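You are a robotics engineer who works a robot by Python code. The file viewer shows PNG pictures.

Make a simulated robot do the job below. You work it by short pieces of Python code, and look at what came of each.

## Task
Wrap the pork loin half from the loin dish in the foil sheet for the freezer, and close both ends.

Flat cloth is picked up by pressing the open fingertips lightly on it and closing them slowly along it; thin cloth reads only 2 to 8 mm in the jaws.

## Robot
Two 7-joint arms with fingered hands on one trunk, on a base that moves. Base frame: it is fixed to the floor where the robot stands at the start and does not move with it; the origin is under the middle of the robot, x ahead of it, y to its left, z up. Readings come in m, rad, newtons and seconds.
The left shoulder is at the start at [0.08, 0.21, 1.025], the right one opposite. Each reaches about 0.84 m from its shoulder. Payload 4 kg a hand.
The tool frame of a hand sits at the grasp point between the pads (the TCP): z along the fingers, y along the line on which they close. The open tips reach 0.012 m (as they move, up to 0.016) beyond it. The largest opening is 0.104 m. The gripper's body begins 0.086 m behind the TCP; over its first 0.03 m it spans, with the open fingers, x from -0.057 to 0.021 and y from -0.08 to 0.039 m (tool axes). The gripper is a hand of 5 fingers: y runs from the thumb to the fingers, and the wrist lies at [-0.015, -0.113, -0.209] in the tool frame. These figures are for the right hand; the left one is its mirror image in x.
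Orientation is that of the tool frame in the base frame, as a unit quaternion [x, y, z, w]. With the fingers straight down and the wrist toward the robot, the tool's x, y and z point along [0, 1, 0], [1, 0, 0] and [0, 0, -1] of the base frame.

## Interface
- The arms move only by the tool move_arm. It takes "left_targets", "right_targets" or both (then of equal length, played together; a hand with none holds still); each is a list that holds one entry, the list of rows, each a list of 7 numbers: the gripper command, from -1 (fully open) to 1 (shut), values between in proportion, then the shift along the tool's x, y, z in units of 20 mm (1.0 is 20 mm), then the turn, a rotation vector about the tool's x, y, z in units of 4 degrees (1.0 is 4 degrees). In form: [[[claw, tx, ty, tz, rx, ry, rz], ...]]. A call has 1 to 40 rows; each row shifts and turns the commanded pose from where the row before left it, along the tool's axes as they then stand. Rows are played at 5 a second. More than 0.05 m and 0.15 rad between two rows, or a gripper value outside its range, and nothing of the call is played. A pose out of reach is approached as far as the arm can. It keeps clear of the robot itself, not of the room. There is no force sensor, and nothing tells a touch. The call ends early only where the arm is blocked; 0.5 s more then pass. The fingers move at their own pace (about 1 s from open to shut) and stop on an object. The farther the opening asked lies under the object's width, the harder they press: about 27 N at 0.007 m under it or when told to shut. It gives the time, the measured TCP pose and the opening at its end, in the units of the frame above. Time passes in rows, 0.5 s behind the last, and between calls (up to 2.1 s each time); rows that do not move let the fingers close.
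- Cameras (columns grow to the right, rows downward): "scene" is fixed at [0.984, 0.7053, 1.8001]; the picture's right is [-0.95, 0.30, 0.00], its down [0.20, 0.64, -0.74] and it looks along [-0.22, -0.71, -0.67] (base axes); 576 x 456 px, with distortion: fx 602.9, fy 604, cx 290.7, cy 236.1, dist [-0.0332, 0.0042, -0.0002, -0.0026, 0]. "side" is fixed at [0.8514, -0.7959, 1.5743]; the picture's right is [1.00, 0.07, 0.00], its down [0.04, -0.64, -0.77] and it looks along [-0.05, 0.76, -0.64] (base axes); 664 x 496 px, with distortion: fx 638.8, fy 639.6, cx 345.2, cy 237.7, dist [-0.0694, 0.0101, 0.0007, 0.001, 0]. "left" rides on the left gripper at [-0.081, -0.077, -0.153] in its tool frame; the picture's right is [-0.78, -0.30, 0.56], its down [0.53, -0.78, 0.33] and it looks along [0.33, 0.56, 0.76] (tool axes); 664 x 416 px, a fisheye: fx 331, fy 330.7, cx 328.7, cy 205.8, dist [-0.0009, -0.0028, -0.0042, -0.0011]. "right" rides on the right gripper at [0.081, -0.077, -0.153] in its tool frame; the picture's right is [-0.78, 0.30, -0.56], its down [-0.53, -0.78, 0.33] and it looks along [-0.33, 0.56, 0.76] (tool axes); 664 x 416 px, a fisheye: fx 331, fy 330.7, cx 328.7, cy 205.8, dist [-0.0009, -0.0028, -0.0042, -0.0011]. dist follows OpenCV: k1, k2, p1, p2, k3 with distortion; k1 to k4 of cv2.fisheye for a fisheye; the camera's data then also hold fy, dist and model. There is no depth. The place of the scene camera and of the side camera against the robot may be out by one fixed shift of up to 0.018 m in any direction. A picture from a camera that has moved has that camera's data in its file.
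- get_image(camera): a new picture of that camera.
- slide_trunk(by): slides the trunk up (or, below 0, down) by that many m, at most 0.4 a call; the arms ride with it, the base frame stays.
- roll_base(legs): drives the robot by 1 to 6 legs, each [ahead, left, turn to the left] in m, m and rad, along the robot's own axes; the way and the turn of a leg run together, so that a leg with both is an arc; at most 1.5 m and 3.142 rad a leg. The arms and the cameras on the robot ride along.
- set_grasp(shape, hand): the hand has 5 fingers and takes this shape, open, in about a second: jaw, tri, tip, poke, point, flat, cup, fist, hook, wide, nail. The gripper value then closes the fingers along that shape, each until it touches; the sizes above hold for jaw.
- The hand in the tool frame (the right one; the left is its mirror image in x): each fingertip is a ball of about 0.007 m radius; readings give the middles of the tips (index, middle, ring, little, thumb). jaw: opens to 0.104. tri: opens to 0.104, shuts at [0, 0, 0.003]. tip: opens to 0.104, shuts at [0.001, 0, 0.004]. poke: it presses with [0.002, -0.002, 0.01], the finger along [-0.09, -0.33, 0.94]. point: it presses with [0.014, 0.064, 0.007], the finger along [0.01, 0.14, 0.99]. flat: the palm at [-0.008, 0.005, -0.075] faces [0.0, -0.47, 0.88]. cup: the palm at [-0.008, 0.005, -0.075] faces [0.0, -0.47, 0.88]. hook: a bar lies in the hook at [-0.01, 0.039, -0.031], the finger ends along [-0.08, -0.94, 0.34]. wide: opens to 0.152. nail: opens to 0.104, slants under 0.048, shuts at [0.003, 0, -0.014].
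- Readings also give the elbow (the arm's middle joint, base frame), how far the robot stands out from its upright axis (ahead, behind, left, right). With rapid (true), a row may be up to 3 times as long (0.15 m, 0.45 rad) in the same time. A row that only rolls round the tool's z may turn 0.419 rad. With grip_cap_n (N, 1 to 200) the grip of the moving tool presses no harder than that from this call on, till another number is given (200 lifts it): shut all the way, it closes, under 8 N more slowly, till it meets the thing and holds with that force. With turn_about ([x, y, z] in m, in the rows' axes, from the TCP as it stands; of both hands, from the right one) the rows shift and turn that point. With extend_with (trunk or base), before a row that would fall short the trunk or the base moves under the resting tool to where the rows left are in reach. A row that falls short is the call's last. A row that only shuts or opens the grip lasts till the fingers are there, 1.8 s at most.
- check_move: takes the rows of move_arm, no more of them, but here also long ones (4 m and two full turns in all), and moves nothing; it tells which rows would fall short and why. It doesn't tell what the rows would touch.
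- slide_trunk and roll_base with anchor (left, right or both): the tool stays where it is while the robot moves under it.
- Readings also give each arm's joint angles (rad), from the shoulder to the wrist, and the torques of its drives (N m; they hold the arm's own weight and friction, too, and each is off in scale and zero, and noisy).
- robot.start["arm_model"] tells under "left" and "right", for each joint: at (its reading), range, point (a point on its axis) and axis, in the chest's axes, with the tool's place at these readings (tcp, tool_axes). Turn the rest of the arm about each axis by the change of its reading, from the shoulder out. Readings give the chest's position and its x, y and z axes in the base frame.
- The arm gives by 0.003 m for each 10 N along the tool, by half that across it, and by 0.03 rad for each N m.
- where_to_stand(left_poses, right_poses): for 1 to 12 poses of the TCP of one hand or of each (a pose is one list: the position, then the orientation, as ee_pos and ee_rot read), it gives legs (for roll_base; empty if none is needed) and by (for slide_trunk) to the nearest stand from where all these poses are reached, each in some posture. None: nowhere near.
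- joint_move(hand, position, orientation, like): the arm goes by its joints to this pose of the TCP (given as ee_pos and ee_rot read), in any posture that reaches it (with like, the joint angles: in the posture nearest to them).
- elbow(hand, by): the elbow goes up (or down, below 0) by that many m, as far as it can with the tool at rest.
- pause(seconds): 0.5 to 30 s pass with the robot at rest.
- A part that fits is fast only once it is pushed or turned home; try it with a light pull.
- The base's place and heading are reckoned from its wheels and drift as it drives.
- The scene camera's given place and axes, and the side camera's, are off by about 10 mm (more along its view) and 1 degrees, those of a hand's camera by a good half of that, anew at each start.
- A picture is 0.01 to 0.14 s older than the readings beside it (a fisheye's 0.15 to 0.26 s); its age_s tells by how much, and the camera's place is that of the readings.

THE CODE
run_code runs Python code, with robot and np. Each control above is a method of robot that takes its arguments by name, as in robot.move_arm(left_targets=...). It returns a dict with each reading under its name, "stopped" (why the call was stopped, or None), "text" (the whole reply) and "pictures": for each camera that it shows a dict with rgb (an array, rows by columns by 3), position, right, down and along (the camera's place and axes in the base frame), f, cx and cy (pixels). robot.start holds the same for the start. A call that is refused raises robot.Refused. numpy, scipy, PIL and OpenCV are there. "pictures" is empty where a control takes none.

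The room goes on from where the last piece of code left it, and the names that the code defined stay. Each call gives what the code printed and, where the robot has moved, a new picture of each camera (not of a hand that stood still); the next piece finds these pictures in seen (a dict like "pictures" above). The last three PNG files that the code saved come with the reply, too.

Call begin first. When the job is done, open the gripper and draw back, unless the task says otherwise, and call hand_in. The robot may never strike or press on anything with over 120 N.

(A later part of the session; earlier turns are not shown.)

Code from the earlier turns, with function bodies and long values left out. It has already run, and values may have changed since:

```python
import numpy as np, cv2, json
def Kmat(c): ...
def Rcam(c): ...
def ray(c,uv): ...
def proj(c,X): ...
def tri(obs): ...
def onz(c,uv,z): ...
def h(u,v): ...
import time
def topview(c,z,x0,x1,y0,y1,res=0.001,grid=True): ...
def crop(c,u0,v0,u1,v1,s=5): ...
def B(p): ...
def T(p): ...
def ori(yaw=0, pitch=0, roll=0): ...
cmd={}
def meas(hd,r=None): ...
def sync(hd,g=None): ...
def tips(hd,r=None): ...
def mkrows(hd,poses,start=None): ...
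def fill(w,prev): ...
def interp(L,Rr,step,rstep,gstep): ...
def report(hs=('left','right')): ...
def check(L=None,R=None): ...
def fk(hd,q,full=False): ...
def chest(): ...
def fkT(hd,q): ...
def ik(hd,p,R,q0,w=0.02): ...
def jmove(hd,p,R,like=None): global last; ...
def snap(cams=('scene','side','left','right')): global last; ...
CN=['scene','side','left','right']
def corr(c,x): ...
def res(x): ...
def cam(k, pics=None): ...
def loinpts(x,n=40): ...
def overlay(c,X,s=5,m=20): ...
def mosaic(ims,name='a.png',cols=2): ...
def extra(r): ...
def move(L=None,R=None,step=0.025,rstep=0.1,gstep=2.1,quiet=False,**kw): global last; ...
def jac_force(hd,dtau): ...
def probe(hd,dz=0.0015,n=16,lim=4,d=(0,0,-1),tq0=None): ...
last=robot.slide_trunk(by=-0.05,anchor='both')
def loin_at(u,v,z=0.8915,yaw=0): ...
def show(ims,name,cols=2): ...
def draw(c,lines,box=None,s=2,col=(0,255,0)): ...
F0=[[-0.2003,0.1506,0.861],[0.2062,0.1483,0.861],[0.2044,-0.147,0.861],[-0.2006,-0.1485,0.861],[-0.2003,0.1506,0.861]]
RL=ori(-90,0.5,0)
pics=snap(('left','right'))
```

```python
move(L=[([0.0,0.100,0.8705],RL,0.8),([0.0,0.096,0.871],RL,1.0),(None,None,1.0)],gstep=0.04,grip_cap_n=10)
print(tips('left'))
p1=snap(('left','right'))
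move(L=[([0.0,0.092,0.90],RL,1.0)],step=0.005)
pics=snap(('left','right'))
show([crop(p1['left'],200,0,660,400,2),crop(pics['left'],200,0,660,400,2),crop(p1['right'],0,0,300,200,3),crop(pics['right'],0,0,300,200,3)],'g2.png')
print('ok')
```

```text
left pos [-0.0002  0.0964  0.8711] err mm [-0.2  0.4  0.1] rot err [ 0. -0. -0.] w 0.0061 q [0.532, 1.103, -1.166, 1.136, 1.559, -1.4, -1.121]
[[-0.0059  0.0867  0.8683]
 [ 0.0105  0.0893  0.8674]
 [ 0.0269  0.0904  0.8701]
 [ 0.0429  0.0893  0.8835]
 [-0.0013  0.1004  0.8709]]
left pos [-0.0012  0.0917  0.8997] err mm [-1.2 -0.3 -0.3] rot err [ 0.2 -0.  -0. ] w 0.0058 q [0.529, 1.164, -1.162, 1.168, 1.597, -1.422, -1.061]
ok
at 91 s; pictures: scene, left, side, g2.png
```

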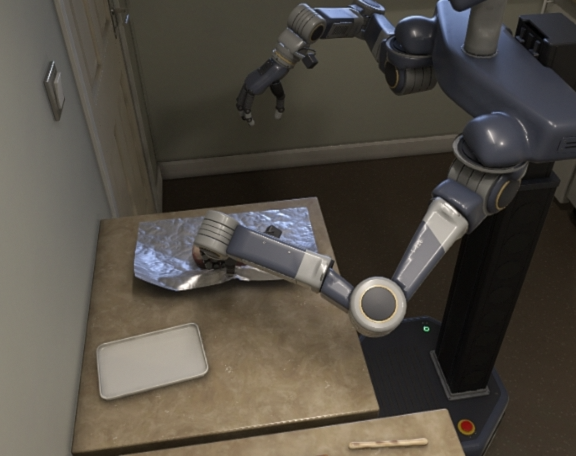

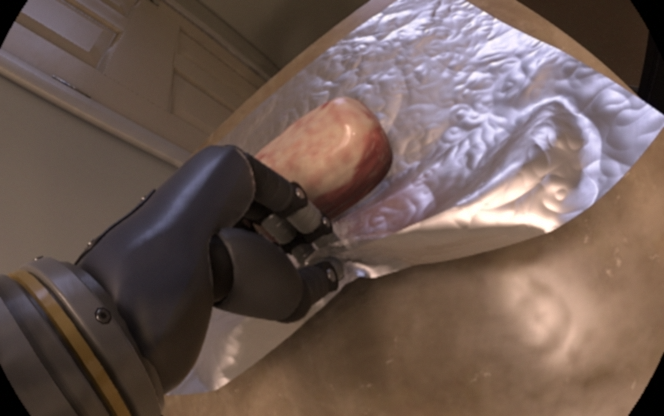

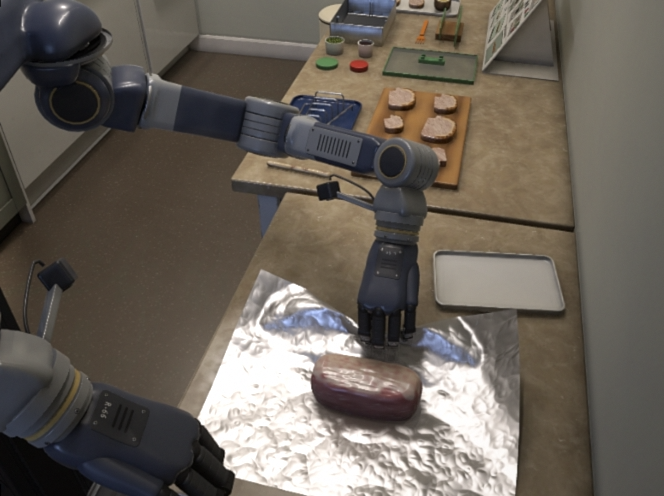

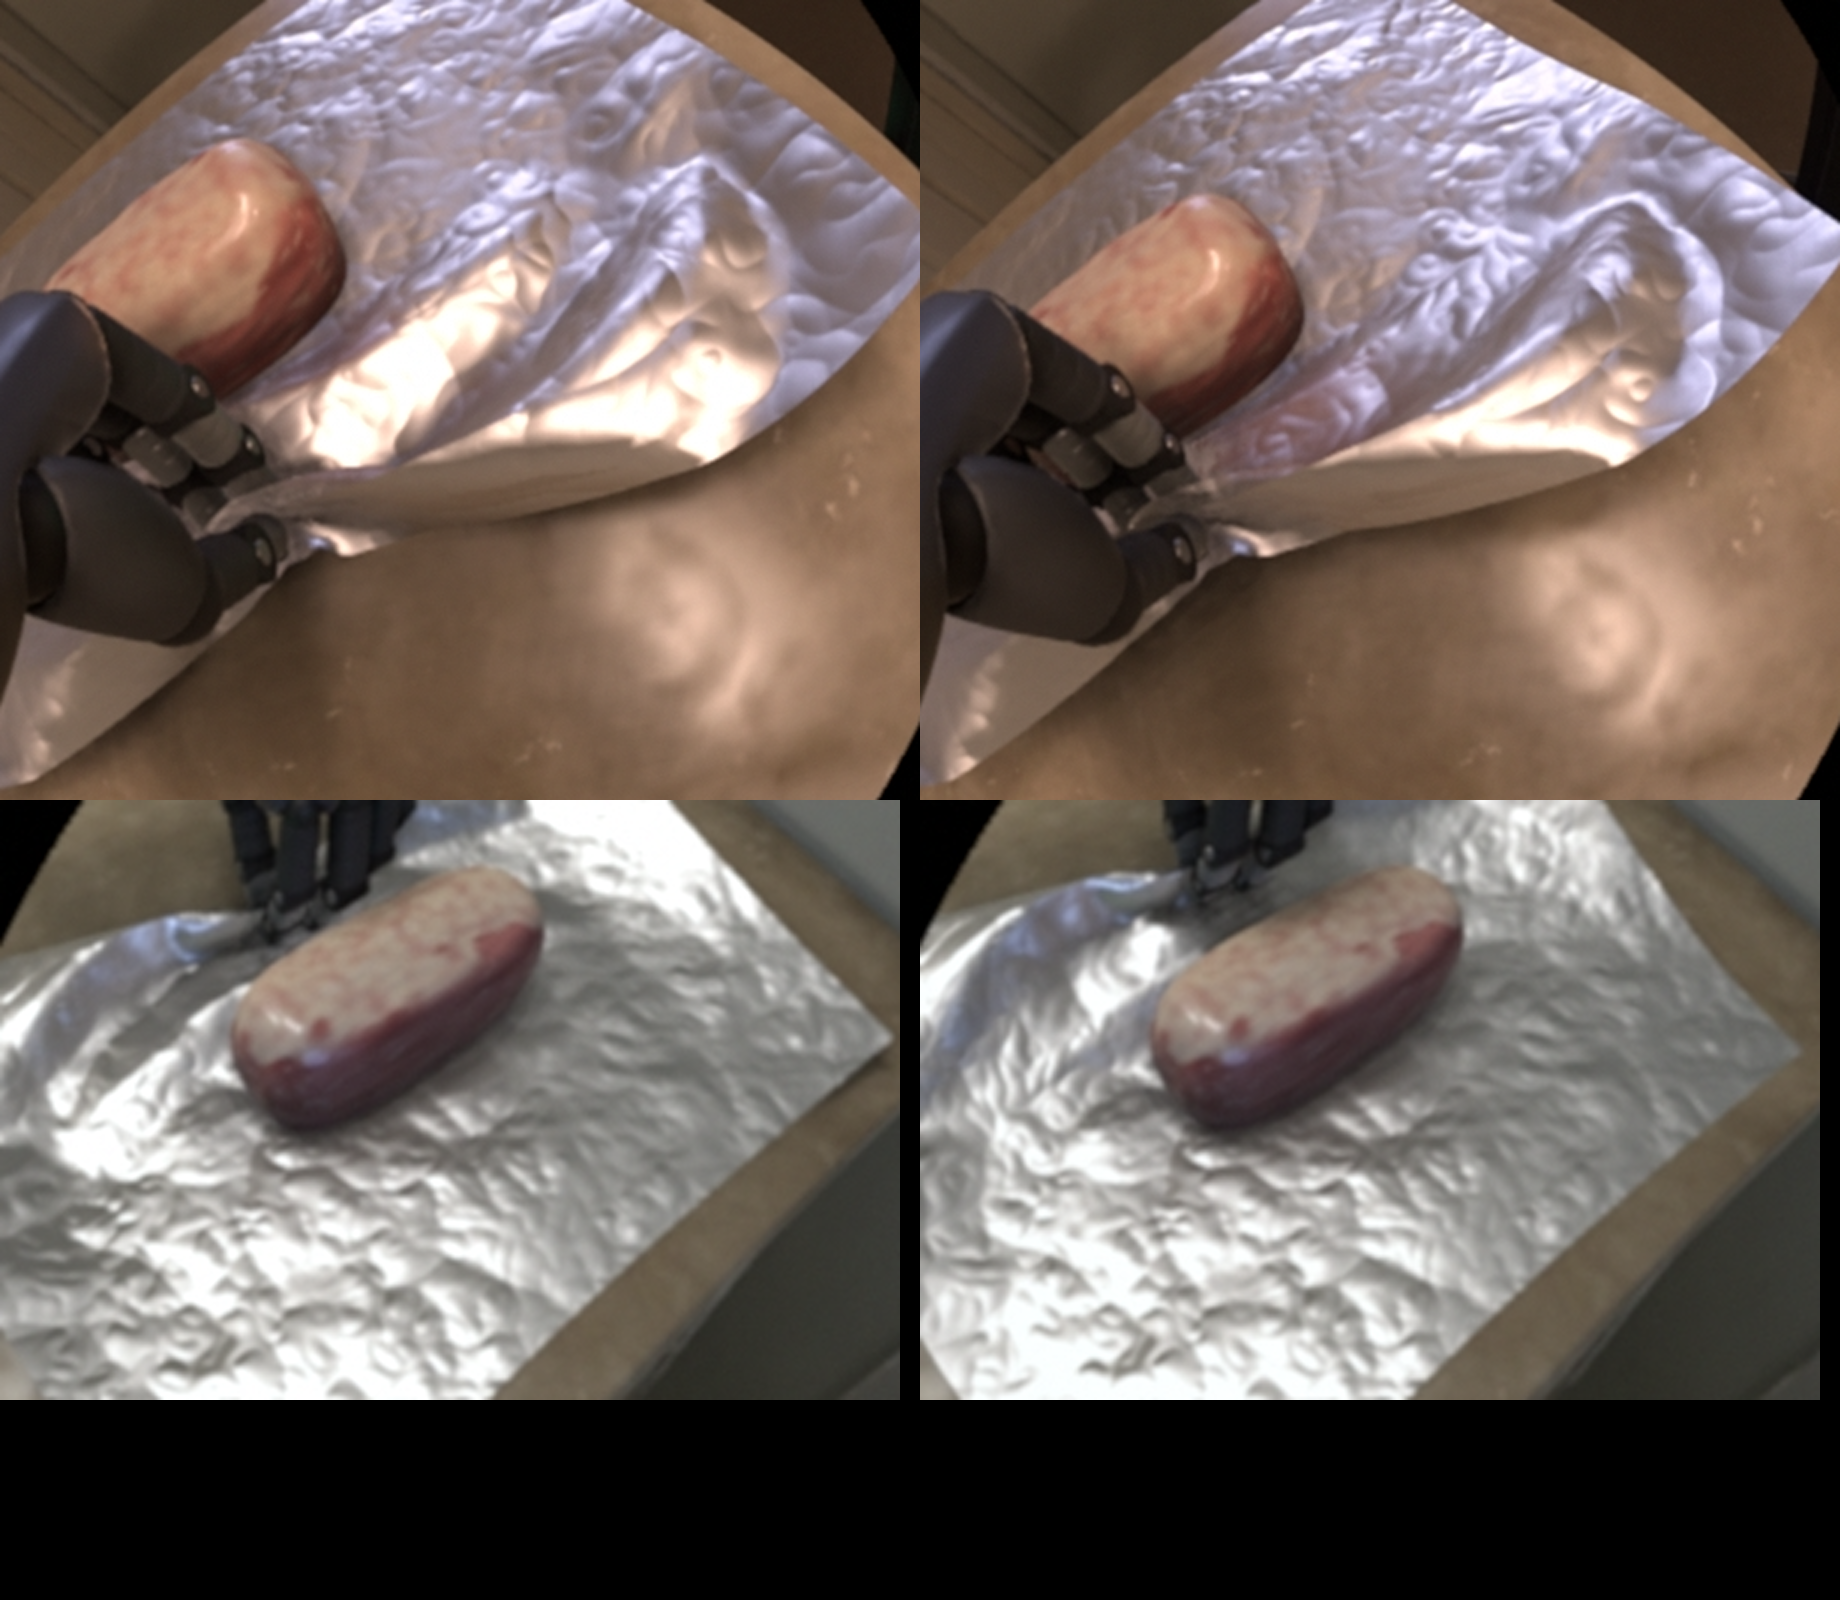

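```python
move(L=[([0.0,0.080,0.913],RL,1.0),([0.0,0.064,0.925],RL,1.0)],step=0.005)
p1=snap()
move(L=[([0.0,0.072,0.925],RL,0.5),(None,None,0.5)],gstep=0.1)
move(L=[([0.0,0.075,0.99],RL,0.3),([0.0,0.20,1.0],ori(-90,25,0),0.0)],step=0.012)
pics=snap()
show([crop(p1['left'],200,0,660,400,2),crop(p1['right'],0,0,300,200,3)],'g3.png')
print('ok')
```

```text
left pos [-0.001   0.0638  0.9235] err mm [-1.  -0.2 -1.5] rot err [ 0.2 -0.1 -0.1] w 0.0057 q [0.464, 1.206, -1.136, 1.176, 1.597, -1.428, -0.981]
left pos [-0.0004  0.0728  0.9242] err mm [-0.4  0.8 -0.8] rot err [ 0.1 -0.1 -0.1] w 0.026 q [0.483, 1.203, -1.131, 1.182, 1.599, -1.44, -0.995]
left pos [-0.0006  0.1982  0.9991] err mm [-0.6 -1.8 -0.9] rot err [-0.1 -0.   0. ] w 0.0504 q [0.733, 1.173, -0.869, 0.984, 1.927, -1.71, -1.325]
ok
at 99 s; pictures: scene, left, side, g3.png
```

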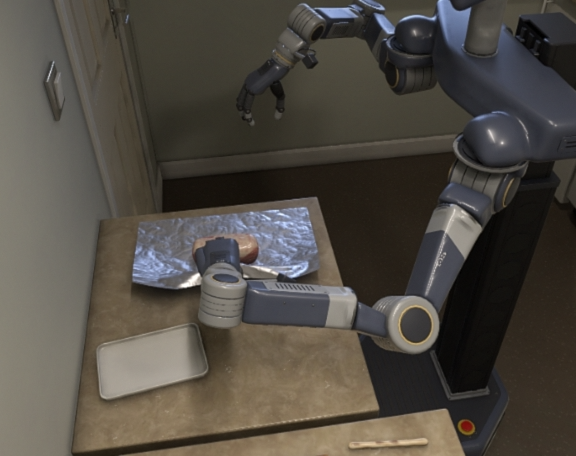

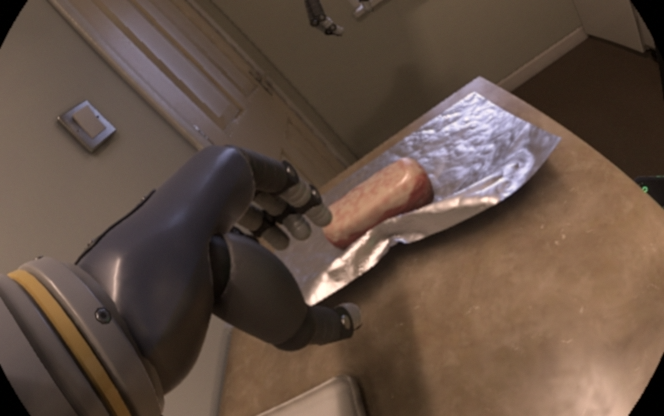

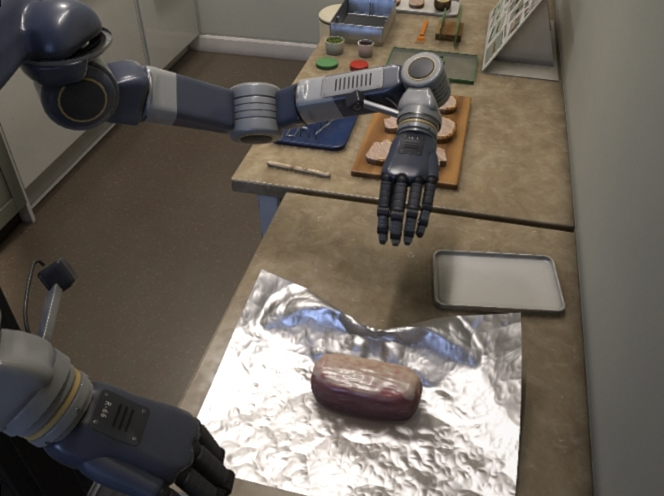

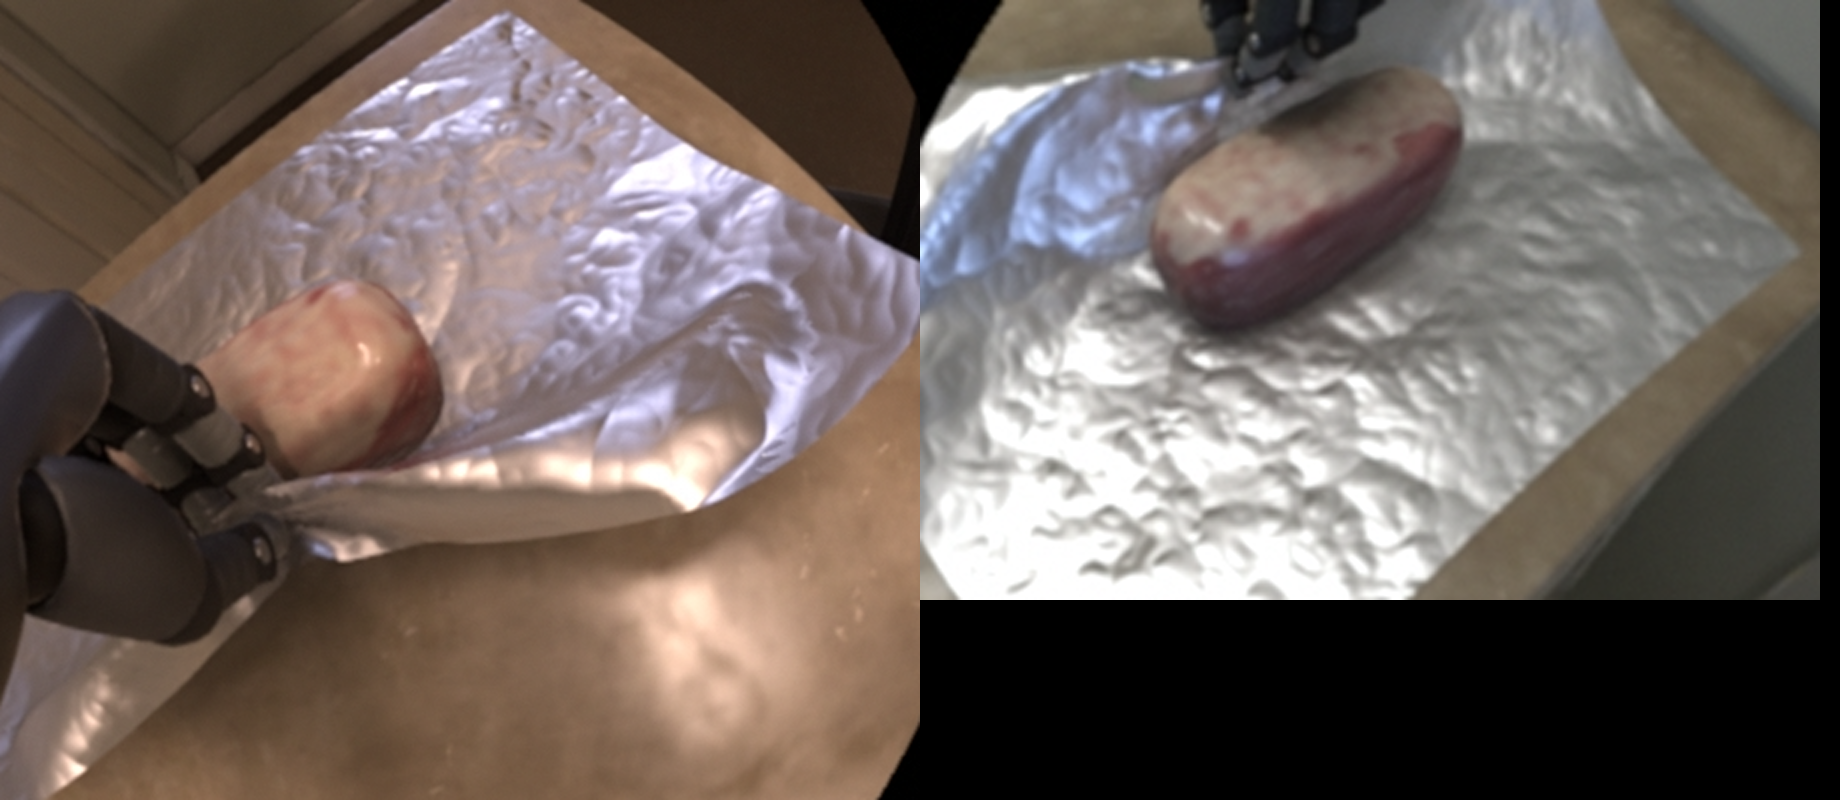

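```python
v1=pics
move(L=[([-0.12,0.22,0.98],ori(-40,25,0),0.0),([-0.15,0.17,0.94],ori(-15,35,0),0.0)],R=[([-0.13,-0.2,1.0],ori(15,20),0.0),([-0.14,-0.13,0.97],ori(15,30),0.0)])
pics=snap()
show([crop(pics['scene'],120,195,340,315,4),crop(pics['side'],190,250,540,496,2.5),crop(pics['left'],280,60,664,416,2.3),crop(pics['right'],0,0,384,356,2.3)],'g4.png')
print('ok')
```

```text
left pos [-0.1508  0.1711  0.939 ] err mm [-0.8  1.1 -1. ] rot err [ 0.2 -0.1 -0.1] w 0.051 q [1.429, -0.761, -0.712, 2.436, 0.707, -1.339, -1.264]
right pos [-0.1403 -0.1294  0.9703] err mm [-0.3  0.6  0.3] rot err [ 0.3  0.4 -0. ] w 0.0515 q [1.48, 0.857, -1.995, 2.505, -0.007, -1.073, 0.862]
ok
at 103 s; pictures: scene, right, left, side, g4.png
```

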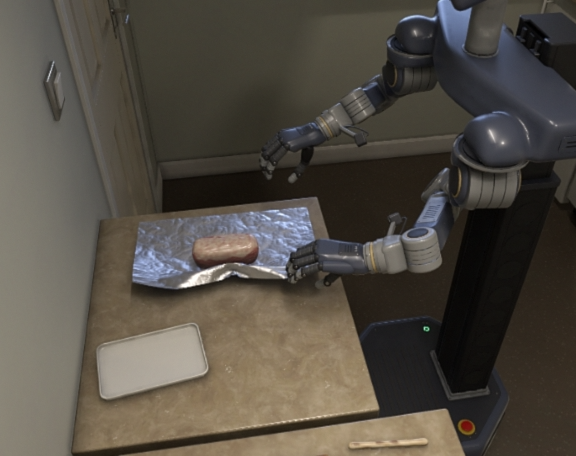

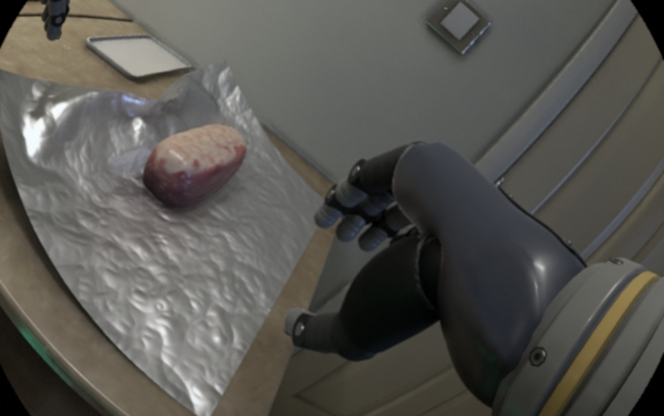

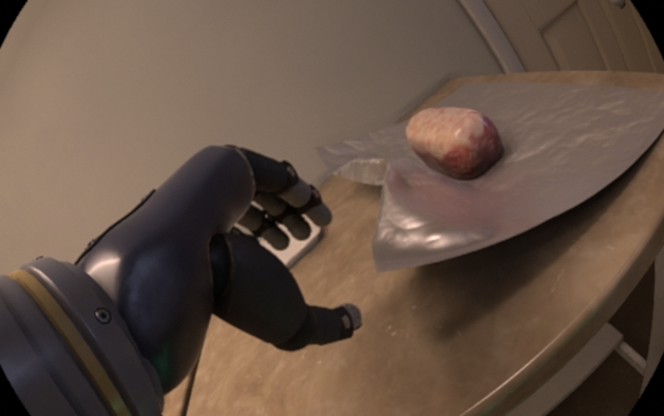

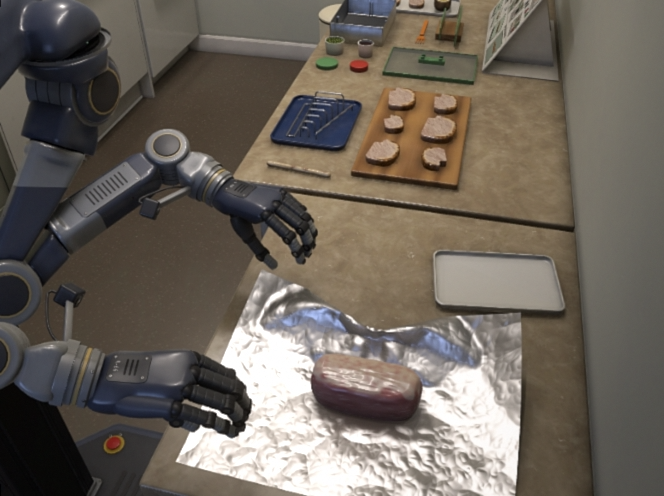

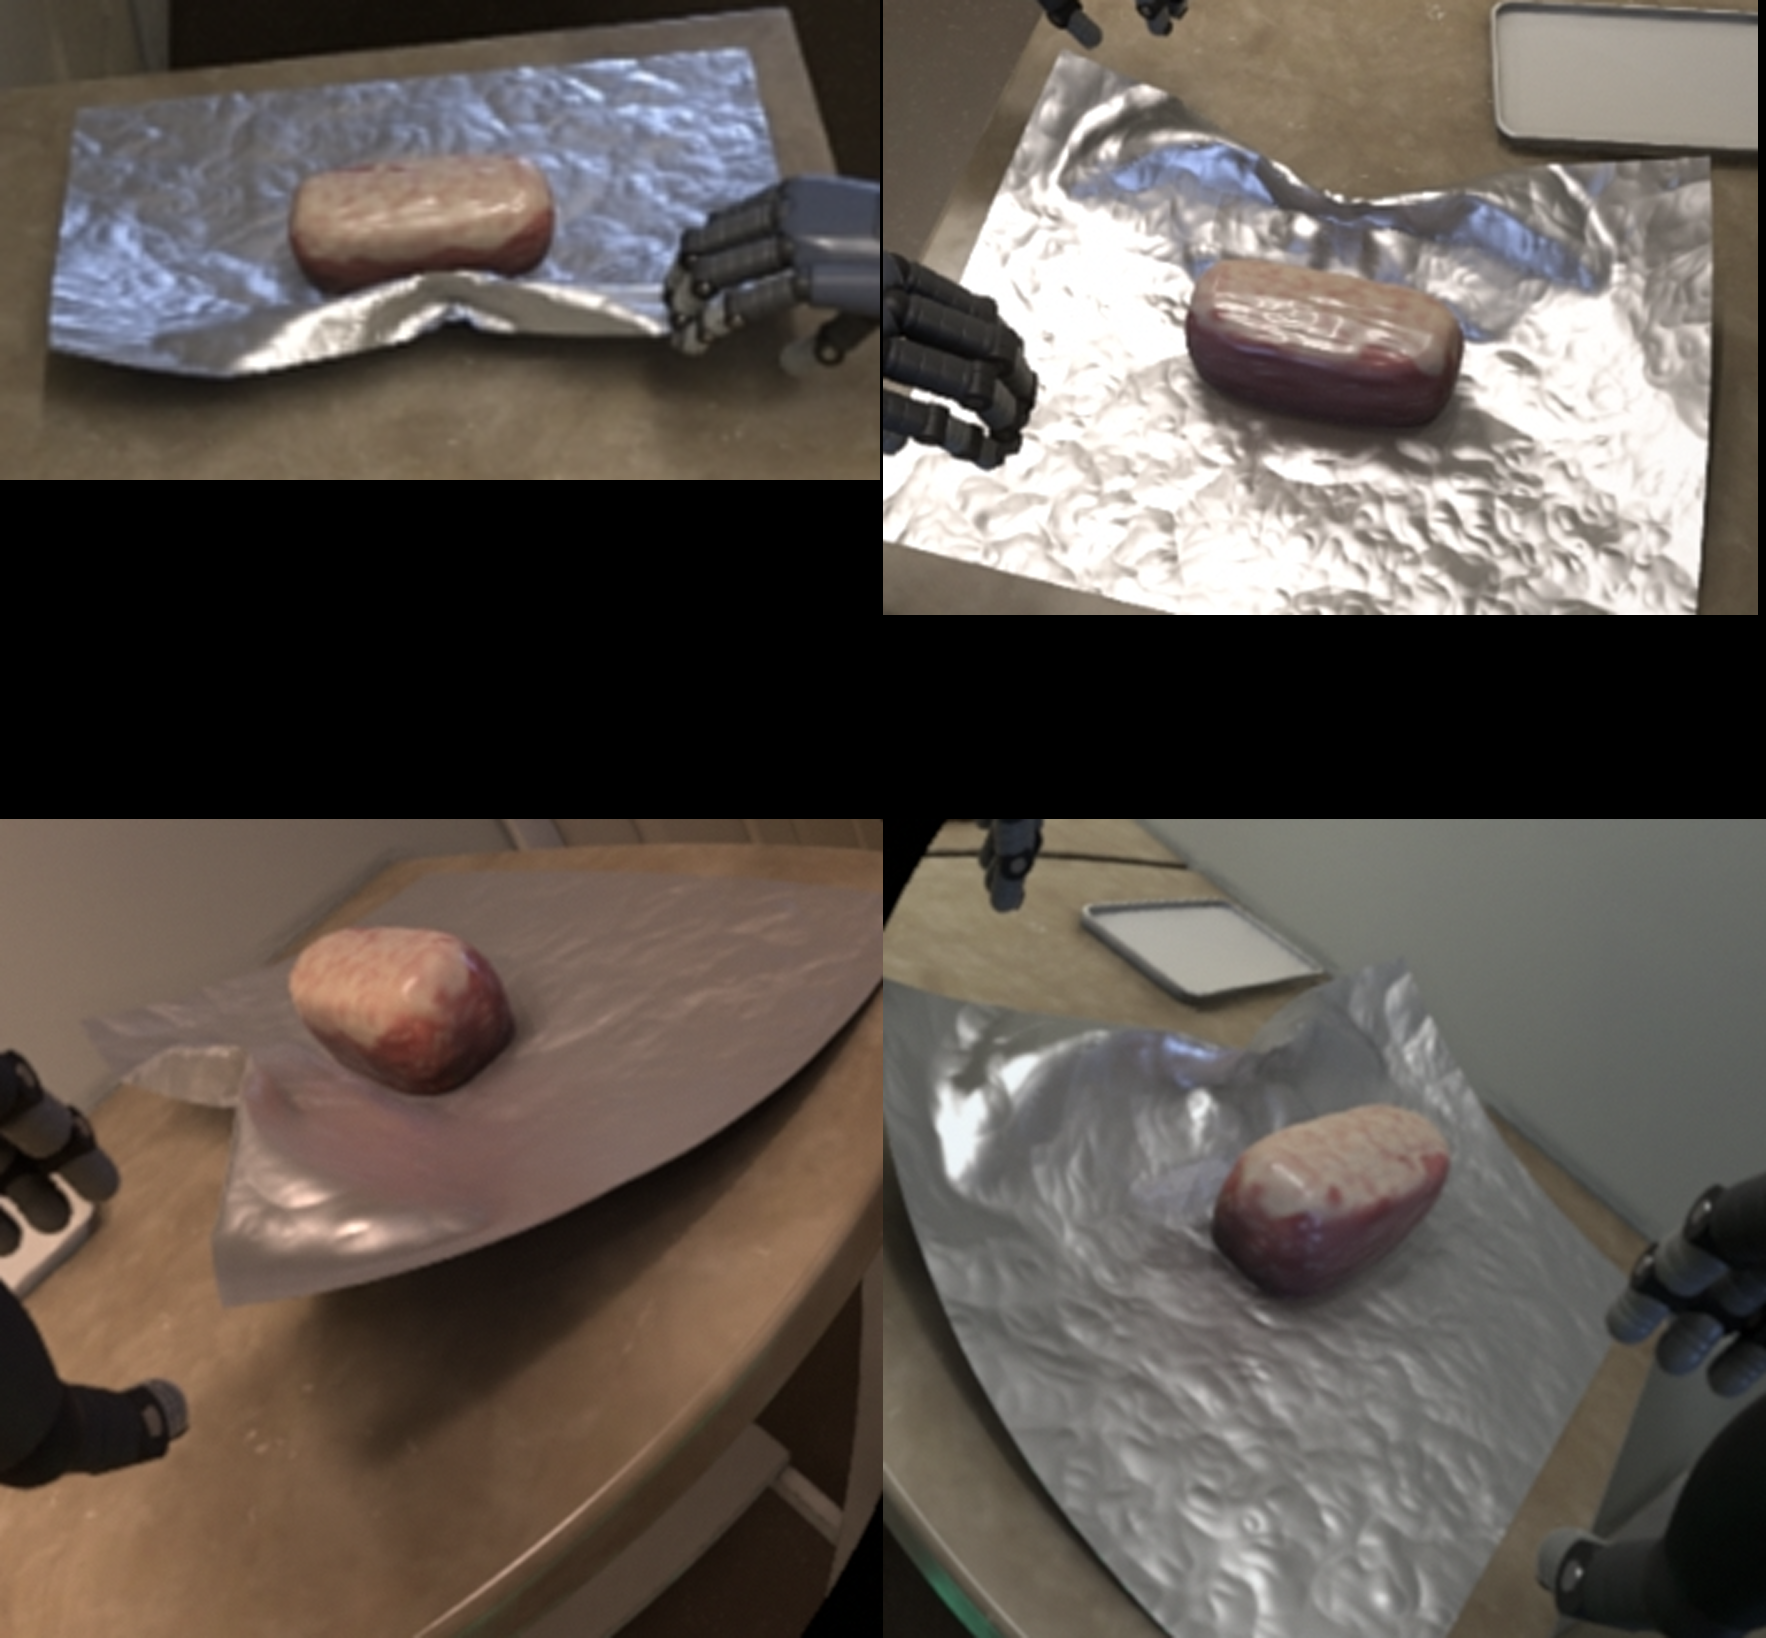

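```python
cs,cd,cl,cr=[cam(k,pics) for k in CN]; cl1=cam('left',v1)
print('FL',tri([(cs,(132.3,281.5)),(cd,(521,313)),(cl,(316,149)),(cr,(226,62))]))
print('NL',tri([(cd,(262,270)),(cl,(378,272)),(cl1,(561,138))]))
print('pinch edge',tri([(cs,(234,275)),(cl1,(398,240))]))
print('apex',tri([(cs,(233,263.5)),(cd,(376,332))]))
print('kink far',tri([(cs,(177,289)),(cl1,(312,304)),(cd,(458,316))]))
print('kink near',tri([(cd,(305,286)),(cl1,(497,203))]))
print('NR',tri([(cs,(306,207)),(cd,(177,461))]),'FR',tri([(cs,(139,222)),(cl1,(0,0))])[1], onz(cs,(139,222),0.862))
print(T(last['left_elbow']),T(last['right_elbow']))
show([overlay(c,loin_at(0.002,0.009,0.888),4,20) for c in (cs,cd,cl,cr)],'l4.png')
print('ok')
```

```text
FL (array([0.1902, 0.1305, 0.9394]), [0.0017, 0.0032, 0.0019, 0.0011])
NL (array([-0.1826,  0.1451,  0.9331]), [0.0006, 0.0013, 0.0013])
pinch edge (array([-0.0117,  0.0877,  0.8864]), [0.0023, 0.0023])
apex (array([-0.0049,  0.0826,  0.9114]), [0.0066, 0.0066])
kink far (array([0.1014, 0.1301, 0.9089]), [0.0054, 0.0145, 0.0103])
kink near (array([-0.1141,  0.1443,  0.9152]), [0.0026, 0.0026])
NR (array([-0.2055, -0.1373,  0.8614]), [0.0001, 0.0001]) FR [0.0689, 0.0689] [ 0.1976 -0.1456  0.862 ]
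[-0.5065 -0.0047  0.9641] [-0.458  -0.4419  0.9842]
ok
at 103 s; pictures: l4.png
```

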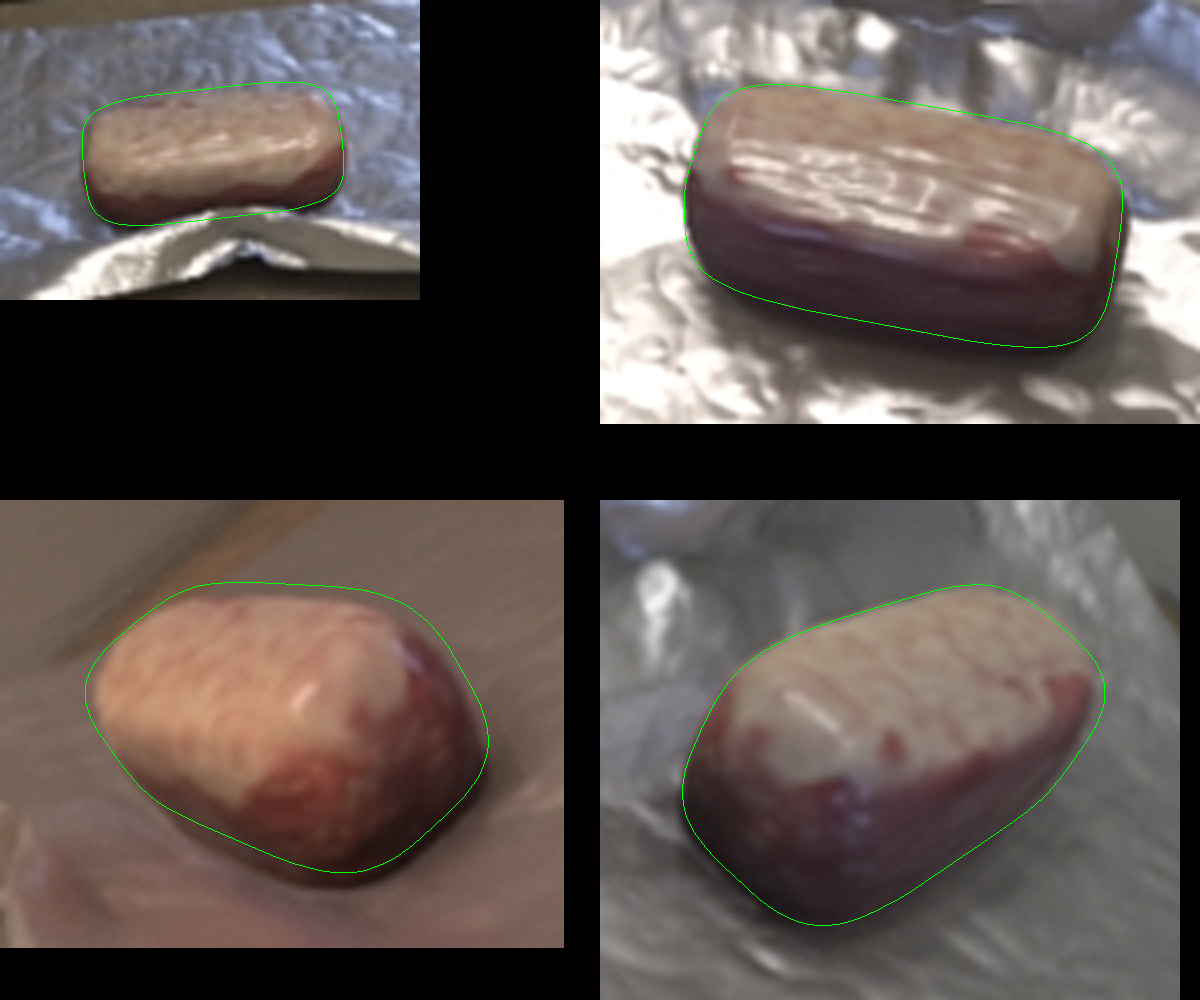

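```python
move(L=[([-0.12,0.24,1.0],ori(-30,20,0),-1),([-0.04,0.27,1.02],ori(-60,5,0),-1)],R=[([-0.12,-0.2,1.02],ori(20,15),0.0)])
def shape(s,hd):
    global last
    last=robot.set_grasp(shape=s,hand=hd); cmd[hd][2]=-1; print(s,last[hd+'_fingertips'],extra(last))
shape('flat','left')
print(T(last['left_elbow']))
```

```text
left pos [-0.0394  0.2698  1.0161] err mm [ 0.6 -0.2 -3.9] rot err [-0.2  0.2 -0.2] w 0.1012 q [1.03, 1.199, -0.925, 1.484, 1.606, -1.597, -0.707]
right pos [-0.1201 -0.1995  1.0206] err mm [-0.1  0.5  0.6] rot err [-0.  -0.  -0.1] w 0.0515 q [1.421, 1.349, -1.351, 2.327, 1.087, -1.094, 0.578]
flat [[-0.0111, 0.0936, -0.0224], [0.0108, 0.101, -0.0147], [0.033, 0.096, -0.0211], [0.0544, 0.0715, -0.0324], [-0.0478, 0.052, -0.0449]] []
[-0.3369  0.4539  1.0518]
at 107 s; pictures: scene, right, left, side
```

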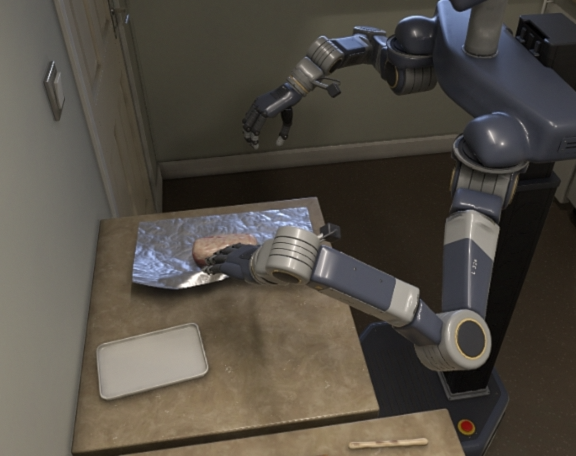

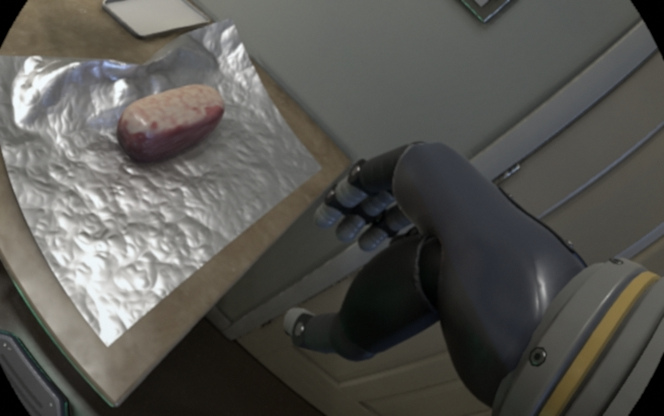

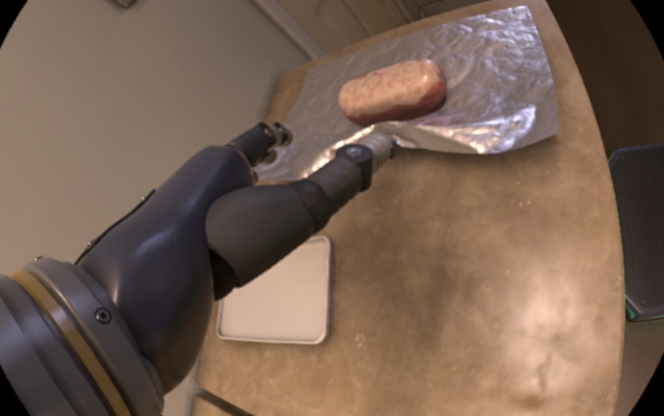

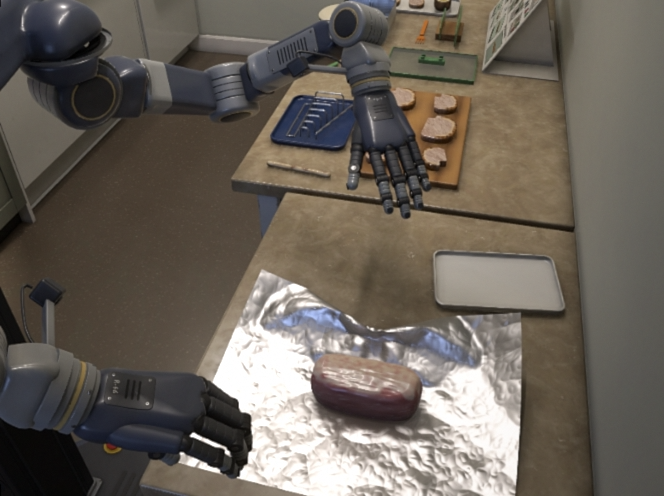

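```python
last=robot.pause(seconds=0.5); print(last['left_fingertips']); sync('left')
MF=np.array(last['left_fingertips'][1])
def at(pt,p,R,g=None): return (np.array(p,float)-R@np.array(pt),R,g)
RF=ori(-90,5,0)
move(L=[at(MF,[-0.003,0.20,0.94],RF),at(MF,[-0.003,0.17,0.875],RF)],step=0.02)
print(tips('left'))
move(L=[at(MF,[-0.003,0.13,0.8725],RF),at(MF,[-0.003,0.072,0.8725],RF)],step=0.008)
print(tips('left'))
```

```text
[[-0.0115, 0.0965, -0.0257], [0.0106, 0.1061, -0.0188], [0.0319, 0.097, -0.0246], [0.0542, 0.0727, -0.0318], [-0.04, 0.0554, -0.0468]]
left pos [-0.0131  0.2749  0.8503] err mm [0.5 0.9 3.3] rot err [-0.2  0.2  0.3] w 0.0961 q [0.815, 1.065, -1.051, 0.934, 1.6, -1.642, -1.559]
[[-0.0239  0.1811  0.8847]
 [-0.0018  0.171   0.8786]
 [ 0.0195  0.1807  0.8835]
 [ 0.0418  0.206   0.8891]
 [-0.0526  0.2238  0.9021]]
left pos [-0.0142  0.1751  0.8468] err mm [-0.6 -0.9  2.3] rot err [-0.2  0.1  0.3] w 0.0961 q [0.721, 1.004, -1.107, 1.115, 1.576, -1.501, -1.339]
[[-0.0252  0.0813  0.8811]
 [-0.003   0.0712  0.8751]
 [ 0.0182  0.0809  0.88  ]
 [ 0.0405  0.1062  0.8857]
 [-0.0539  0.124   0.8985]]
at 113 s; pictures: scene, left, side
```

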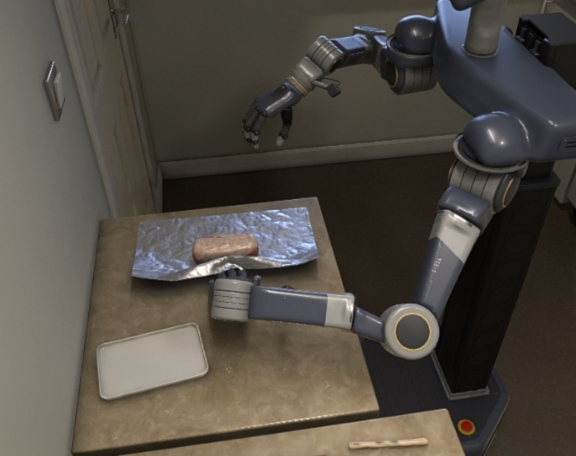

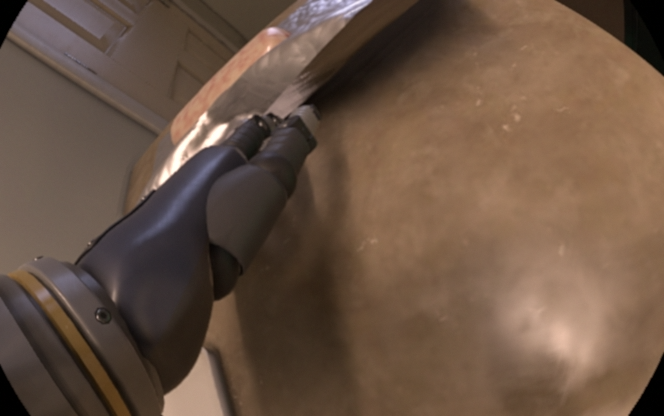

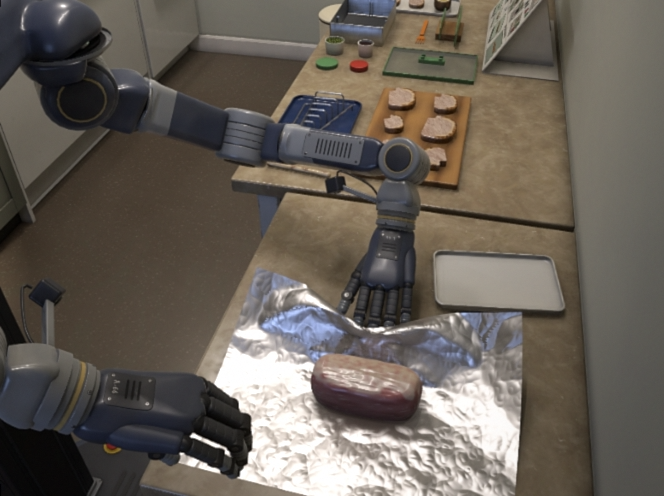

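```python
move(L=[at(MF,[-0.003,0.057,0.876],RF),at(MF,[-0.003,0.055,0.90],RF),at(MF,[-0.003,0.050,0.915],RF)],step=0.005)
print(tips('left'))
pics=snap(('right',))
show([crop(pics['right'],0,0,340,250,3)],'h1.png',1)
print('ok')
```

```text
left pos [-0.0135  0.153   0.8895] err mm [ 0.1 -1.1  2.5] rot err [-0.2  0.1  0.3] w 0.0961 q [0.679, 1.054, -1.065, 1.182, 1.587, -1.531, -1.215]
[[-0.0244  0.0591  0.9238]
 [-0.0023  0.0491  0.9178]
 [ 0.019   0.0588  0.9227]
 [ 0.0405  0.0823  0.9298]
 [-0.0532  0.1018  0.9412]]
ok
at 116 s; pictures: scene, left, side, h1.png
```

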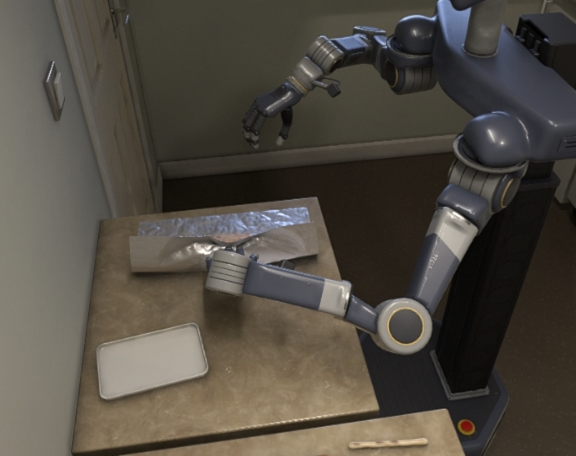

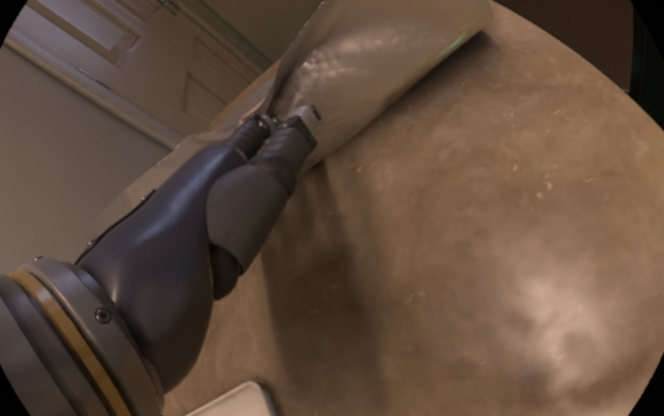

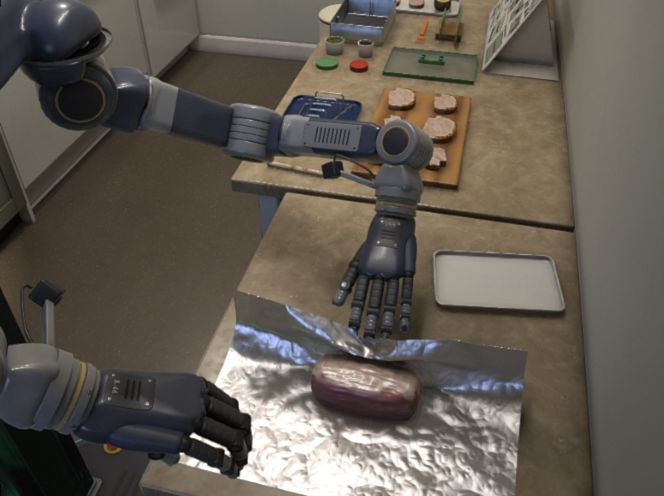

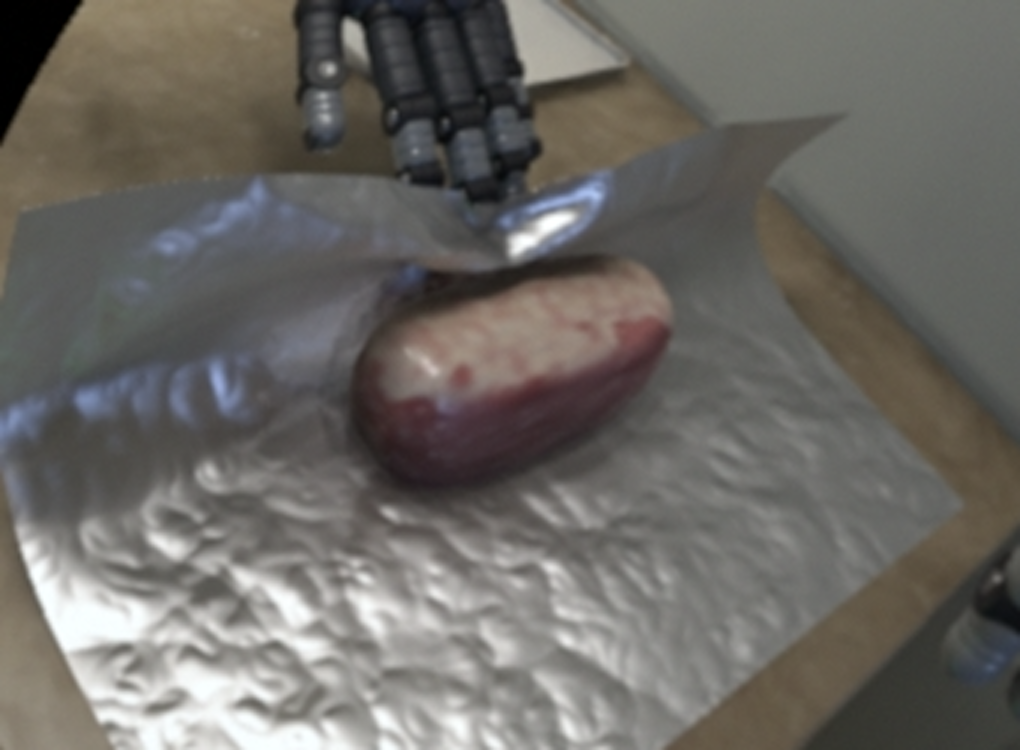

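```python
tq0=np.array(last['left_joint torques'])
move(L=[at(MF,[-0.003,0.040,0.921],RF),at(MF,[-0.003,0.028,0.9235],RF),at(MF,[-0.003,0.010,0.924],RF)],step=0.004)
print(tips('left'),jac_force('left',np.array(last['left_joint torques'])-tq0))
pics=snap(('right',))
show([crop(pics['right'],0,0,340,250,3)],'h2.png',1)
print('ok')
```

```text
left pos [-0.0149  0.1132  0.898 ] err mm [-1.3 -0.8  2. ] rot err [-0.2  0.1  0.3] w 0.0961 q [0.614, 1.07, -1.084, 1.218, 1.587, -1.477, -1.122]
[[-0.0258  0.0194  0.9323]
 [-0.0037  0.0093  0.9263]
 [ 0.0176  0.019   0.9312]
 [ 0.0409  0.0433  0.9382]
 [-0.0545  0.0621  0.9497]] [-0.2967  0.5281  0.7135]
ok
at 119 s; pictures: scene, left, side, h2.png
```

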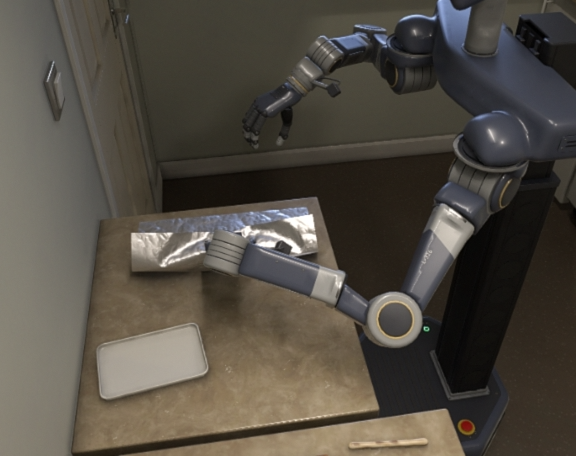

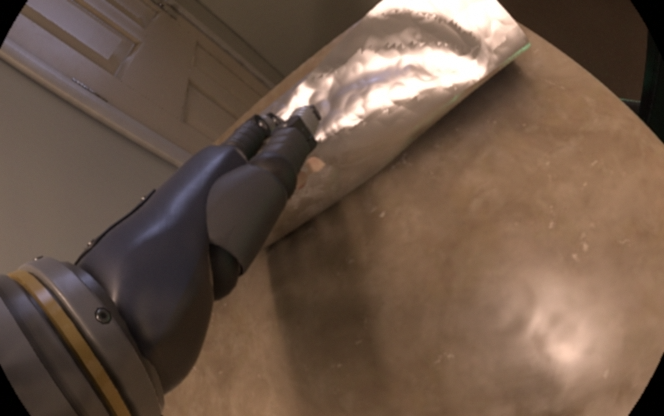

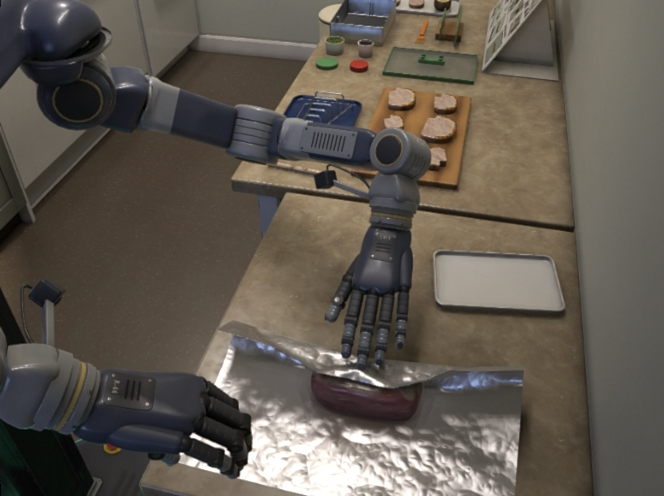

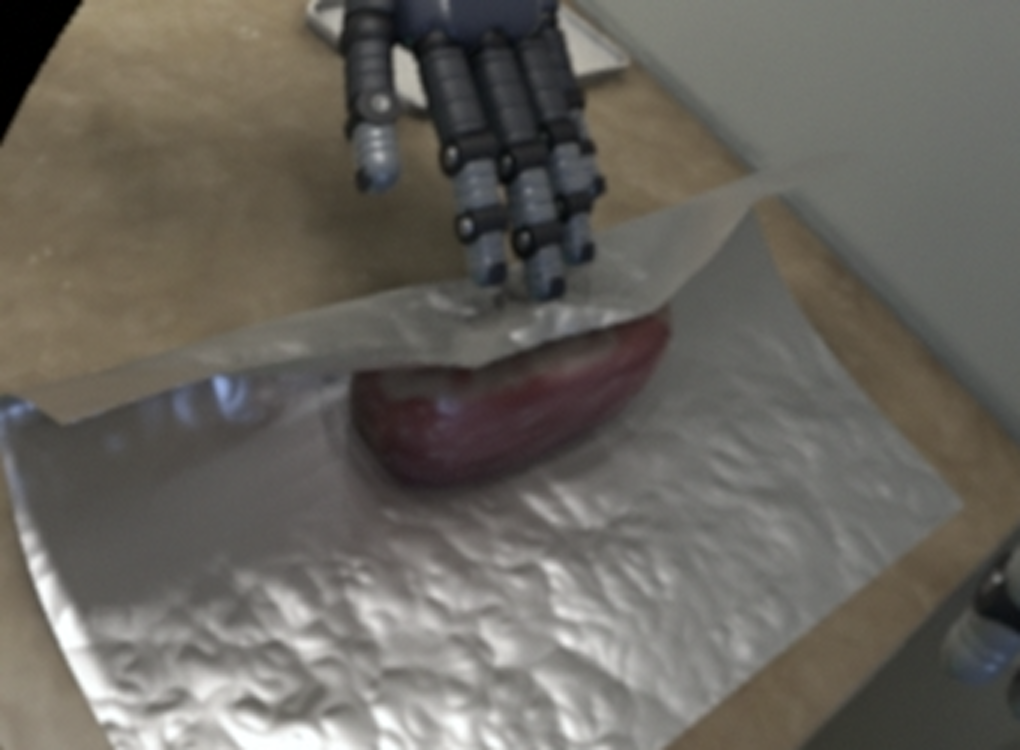

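```python
pics=snap()
cs,cd,cl,cr=[cam(k,pics) for k in CN]
show([crop(pics['scene'],120,195,340,295,4),crop(pics['side'],190,300,540,440,2.5),crop(pics['left'],260,60,420,240,4)],'h3.png')
print(tri([(cd,(219,327)),(cr,(21,141)),(cs,(311,214))]),tri([(cd,(523,371)),(cs,(131,233))]),tri([(cd,(372,388)),(cr,(160,122))]))
```

```text
(array([-0.1911,  0.0033,  0.9571]), [0.0015, 0.0015, 0.0003]) (array([0.1919, 0.0122, 0.9649]), [0.0003, 0.0003]) (array([0.0081, 0.0293, 0.8592]), [0.0013, 0.0013])
at 120 s; pictures: h3.png
```

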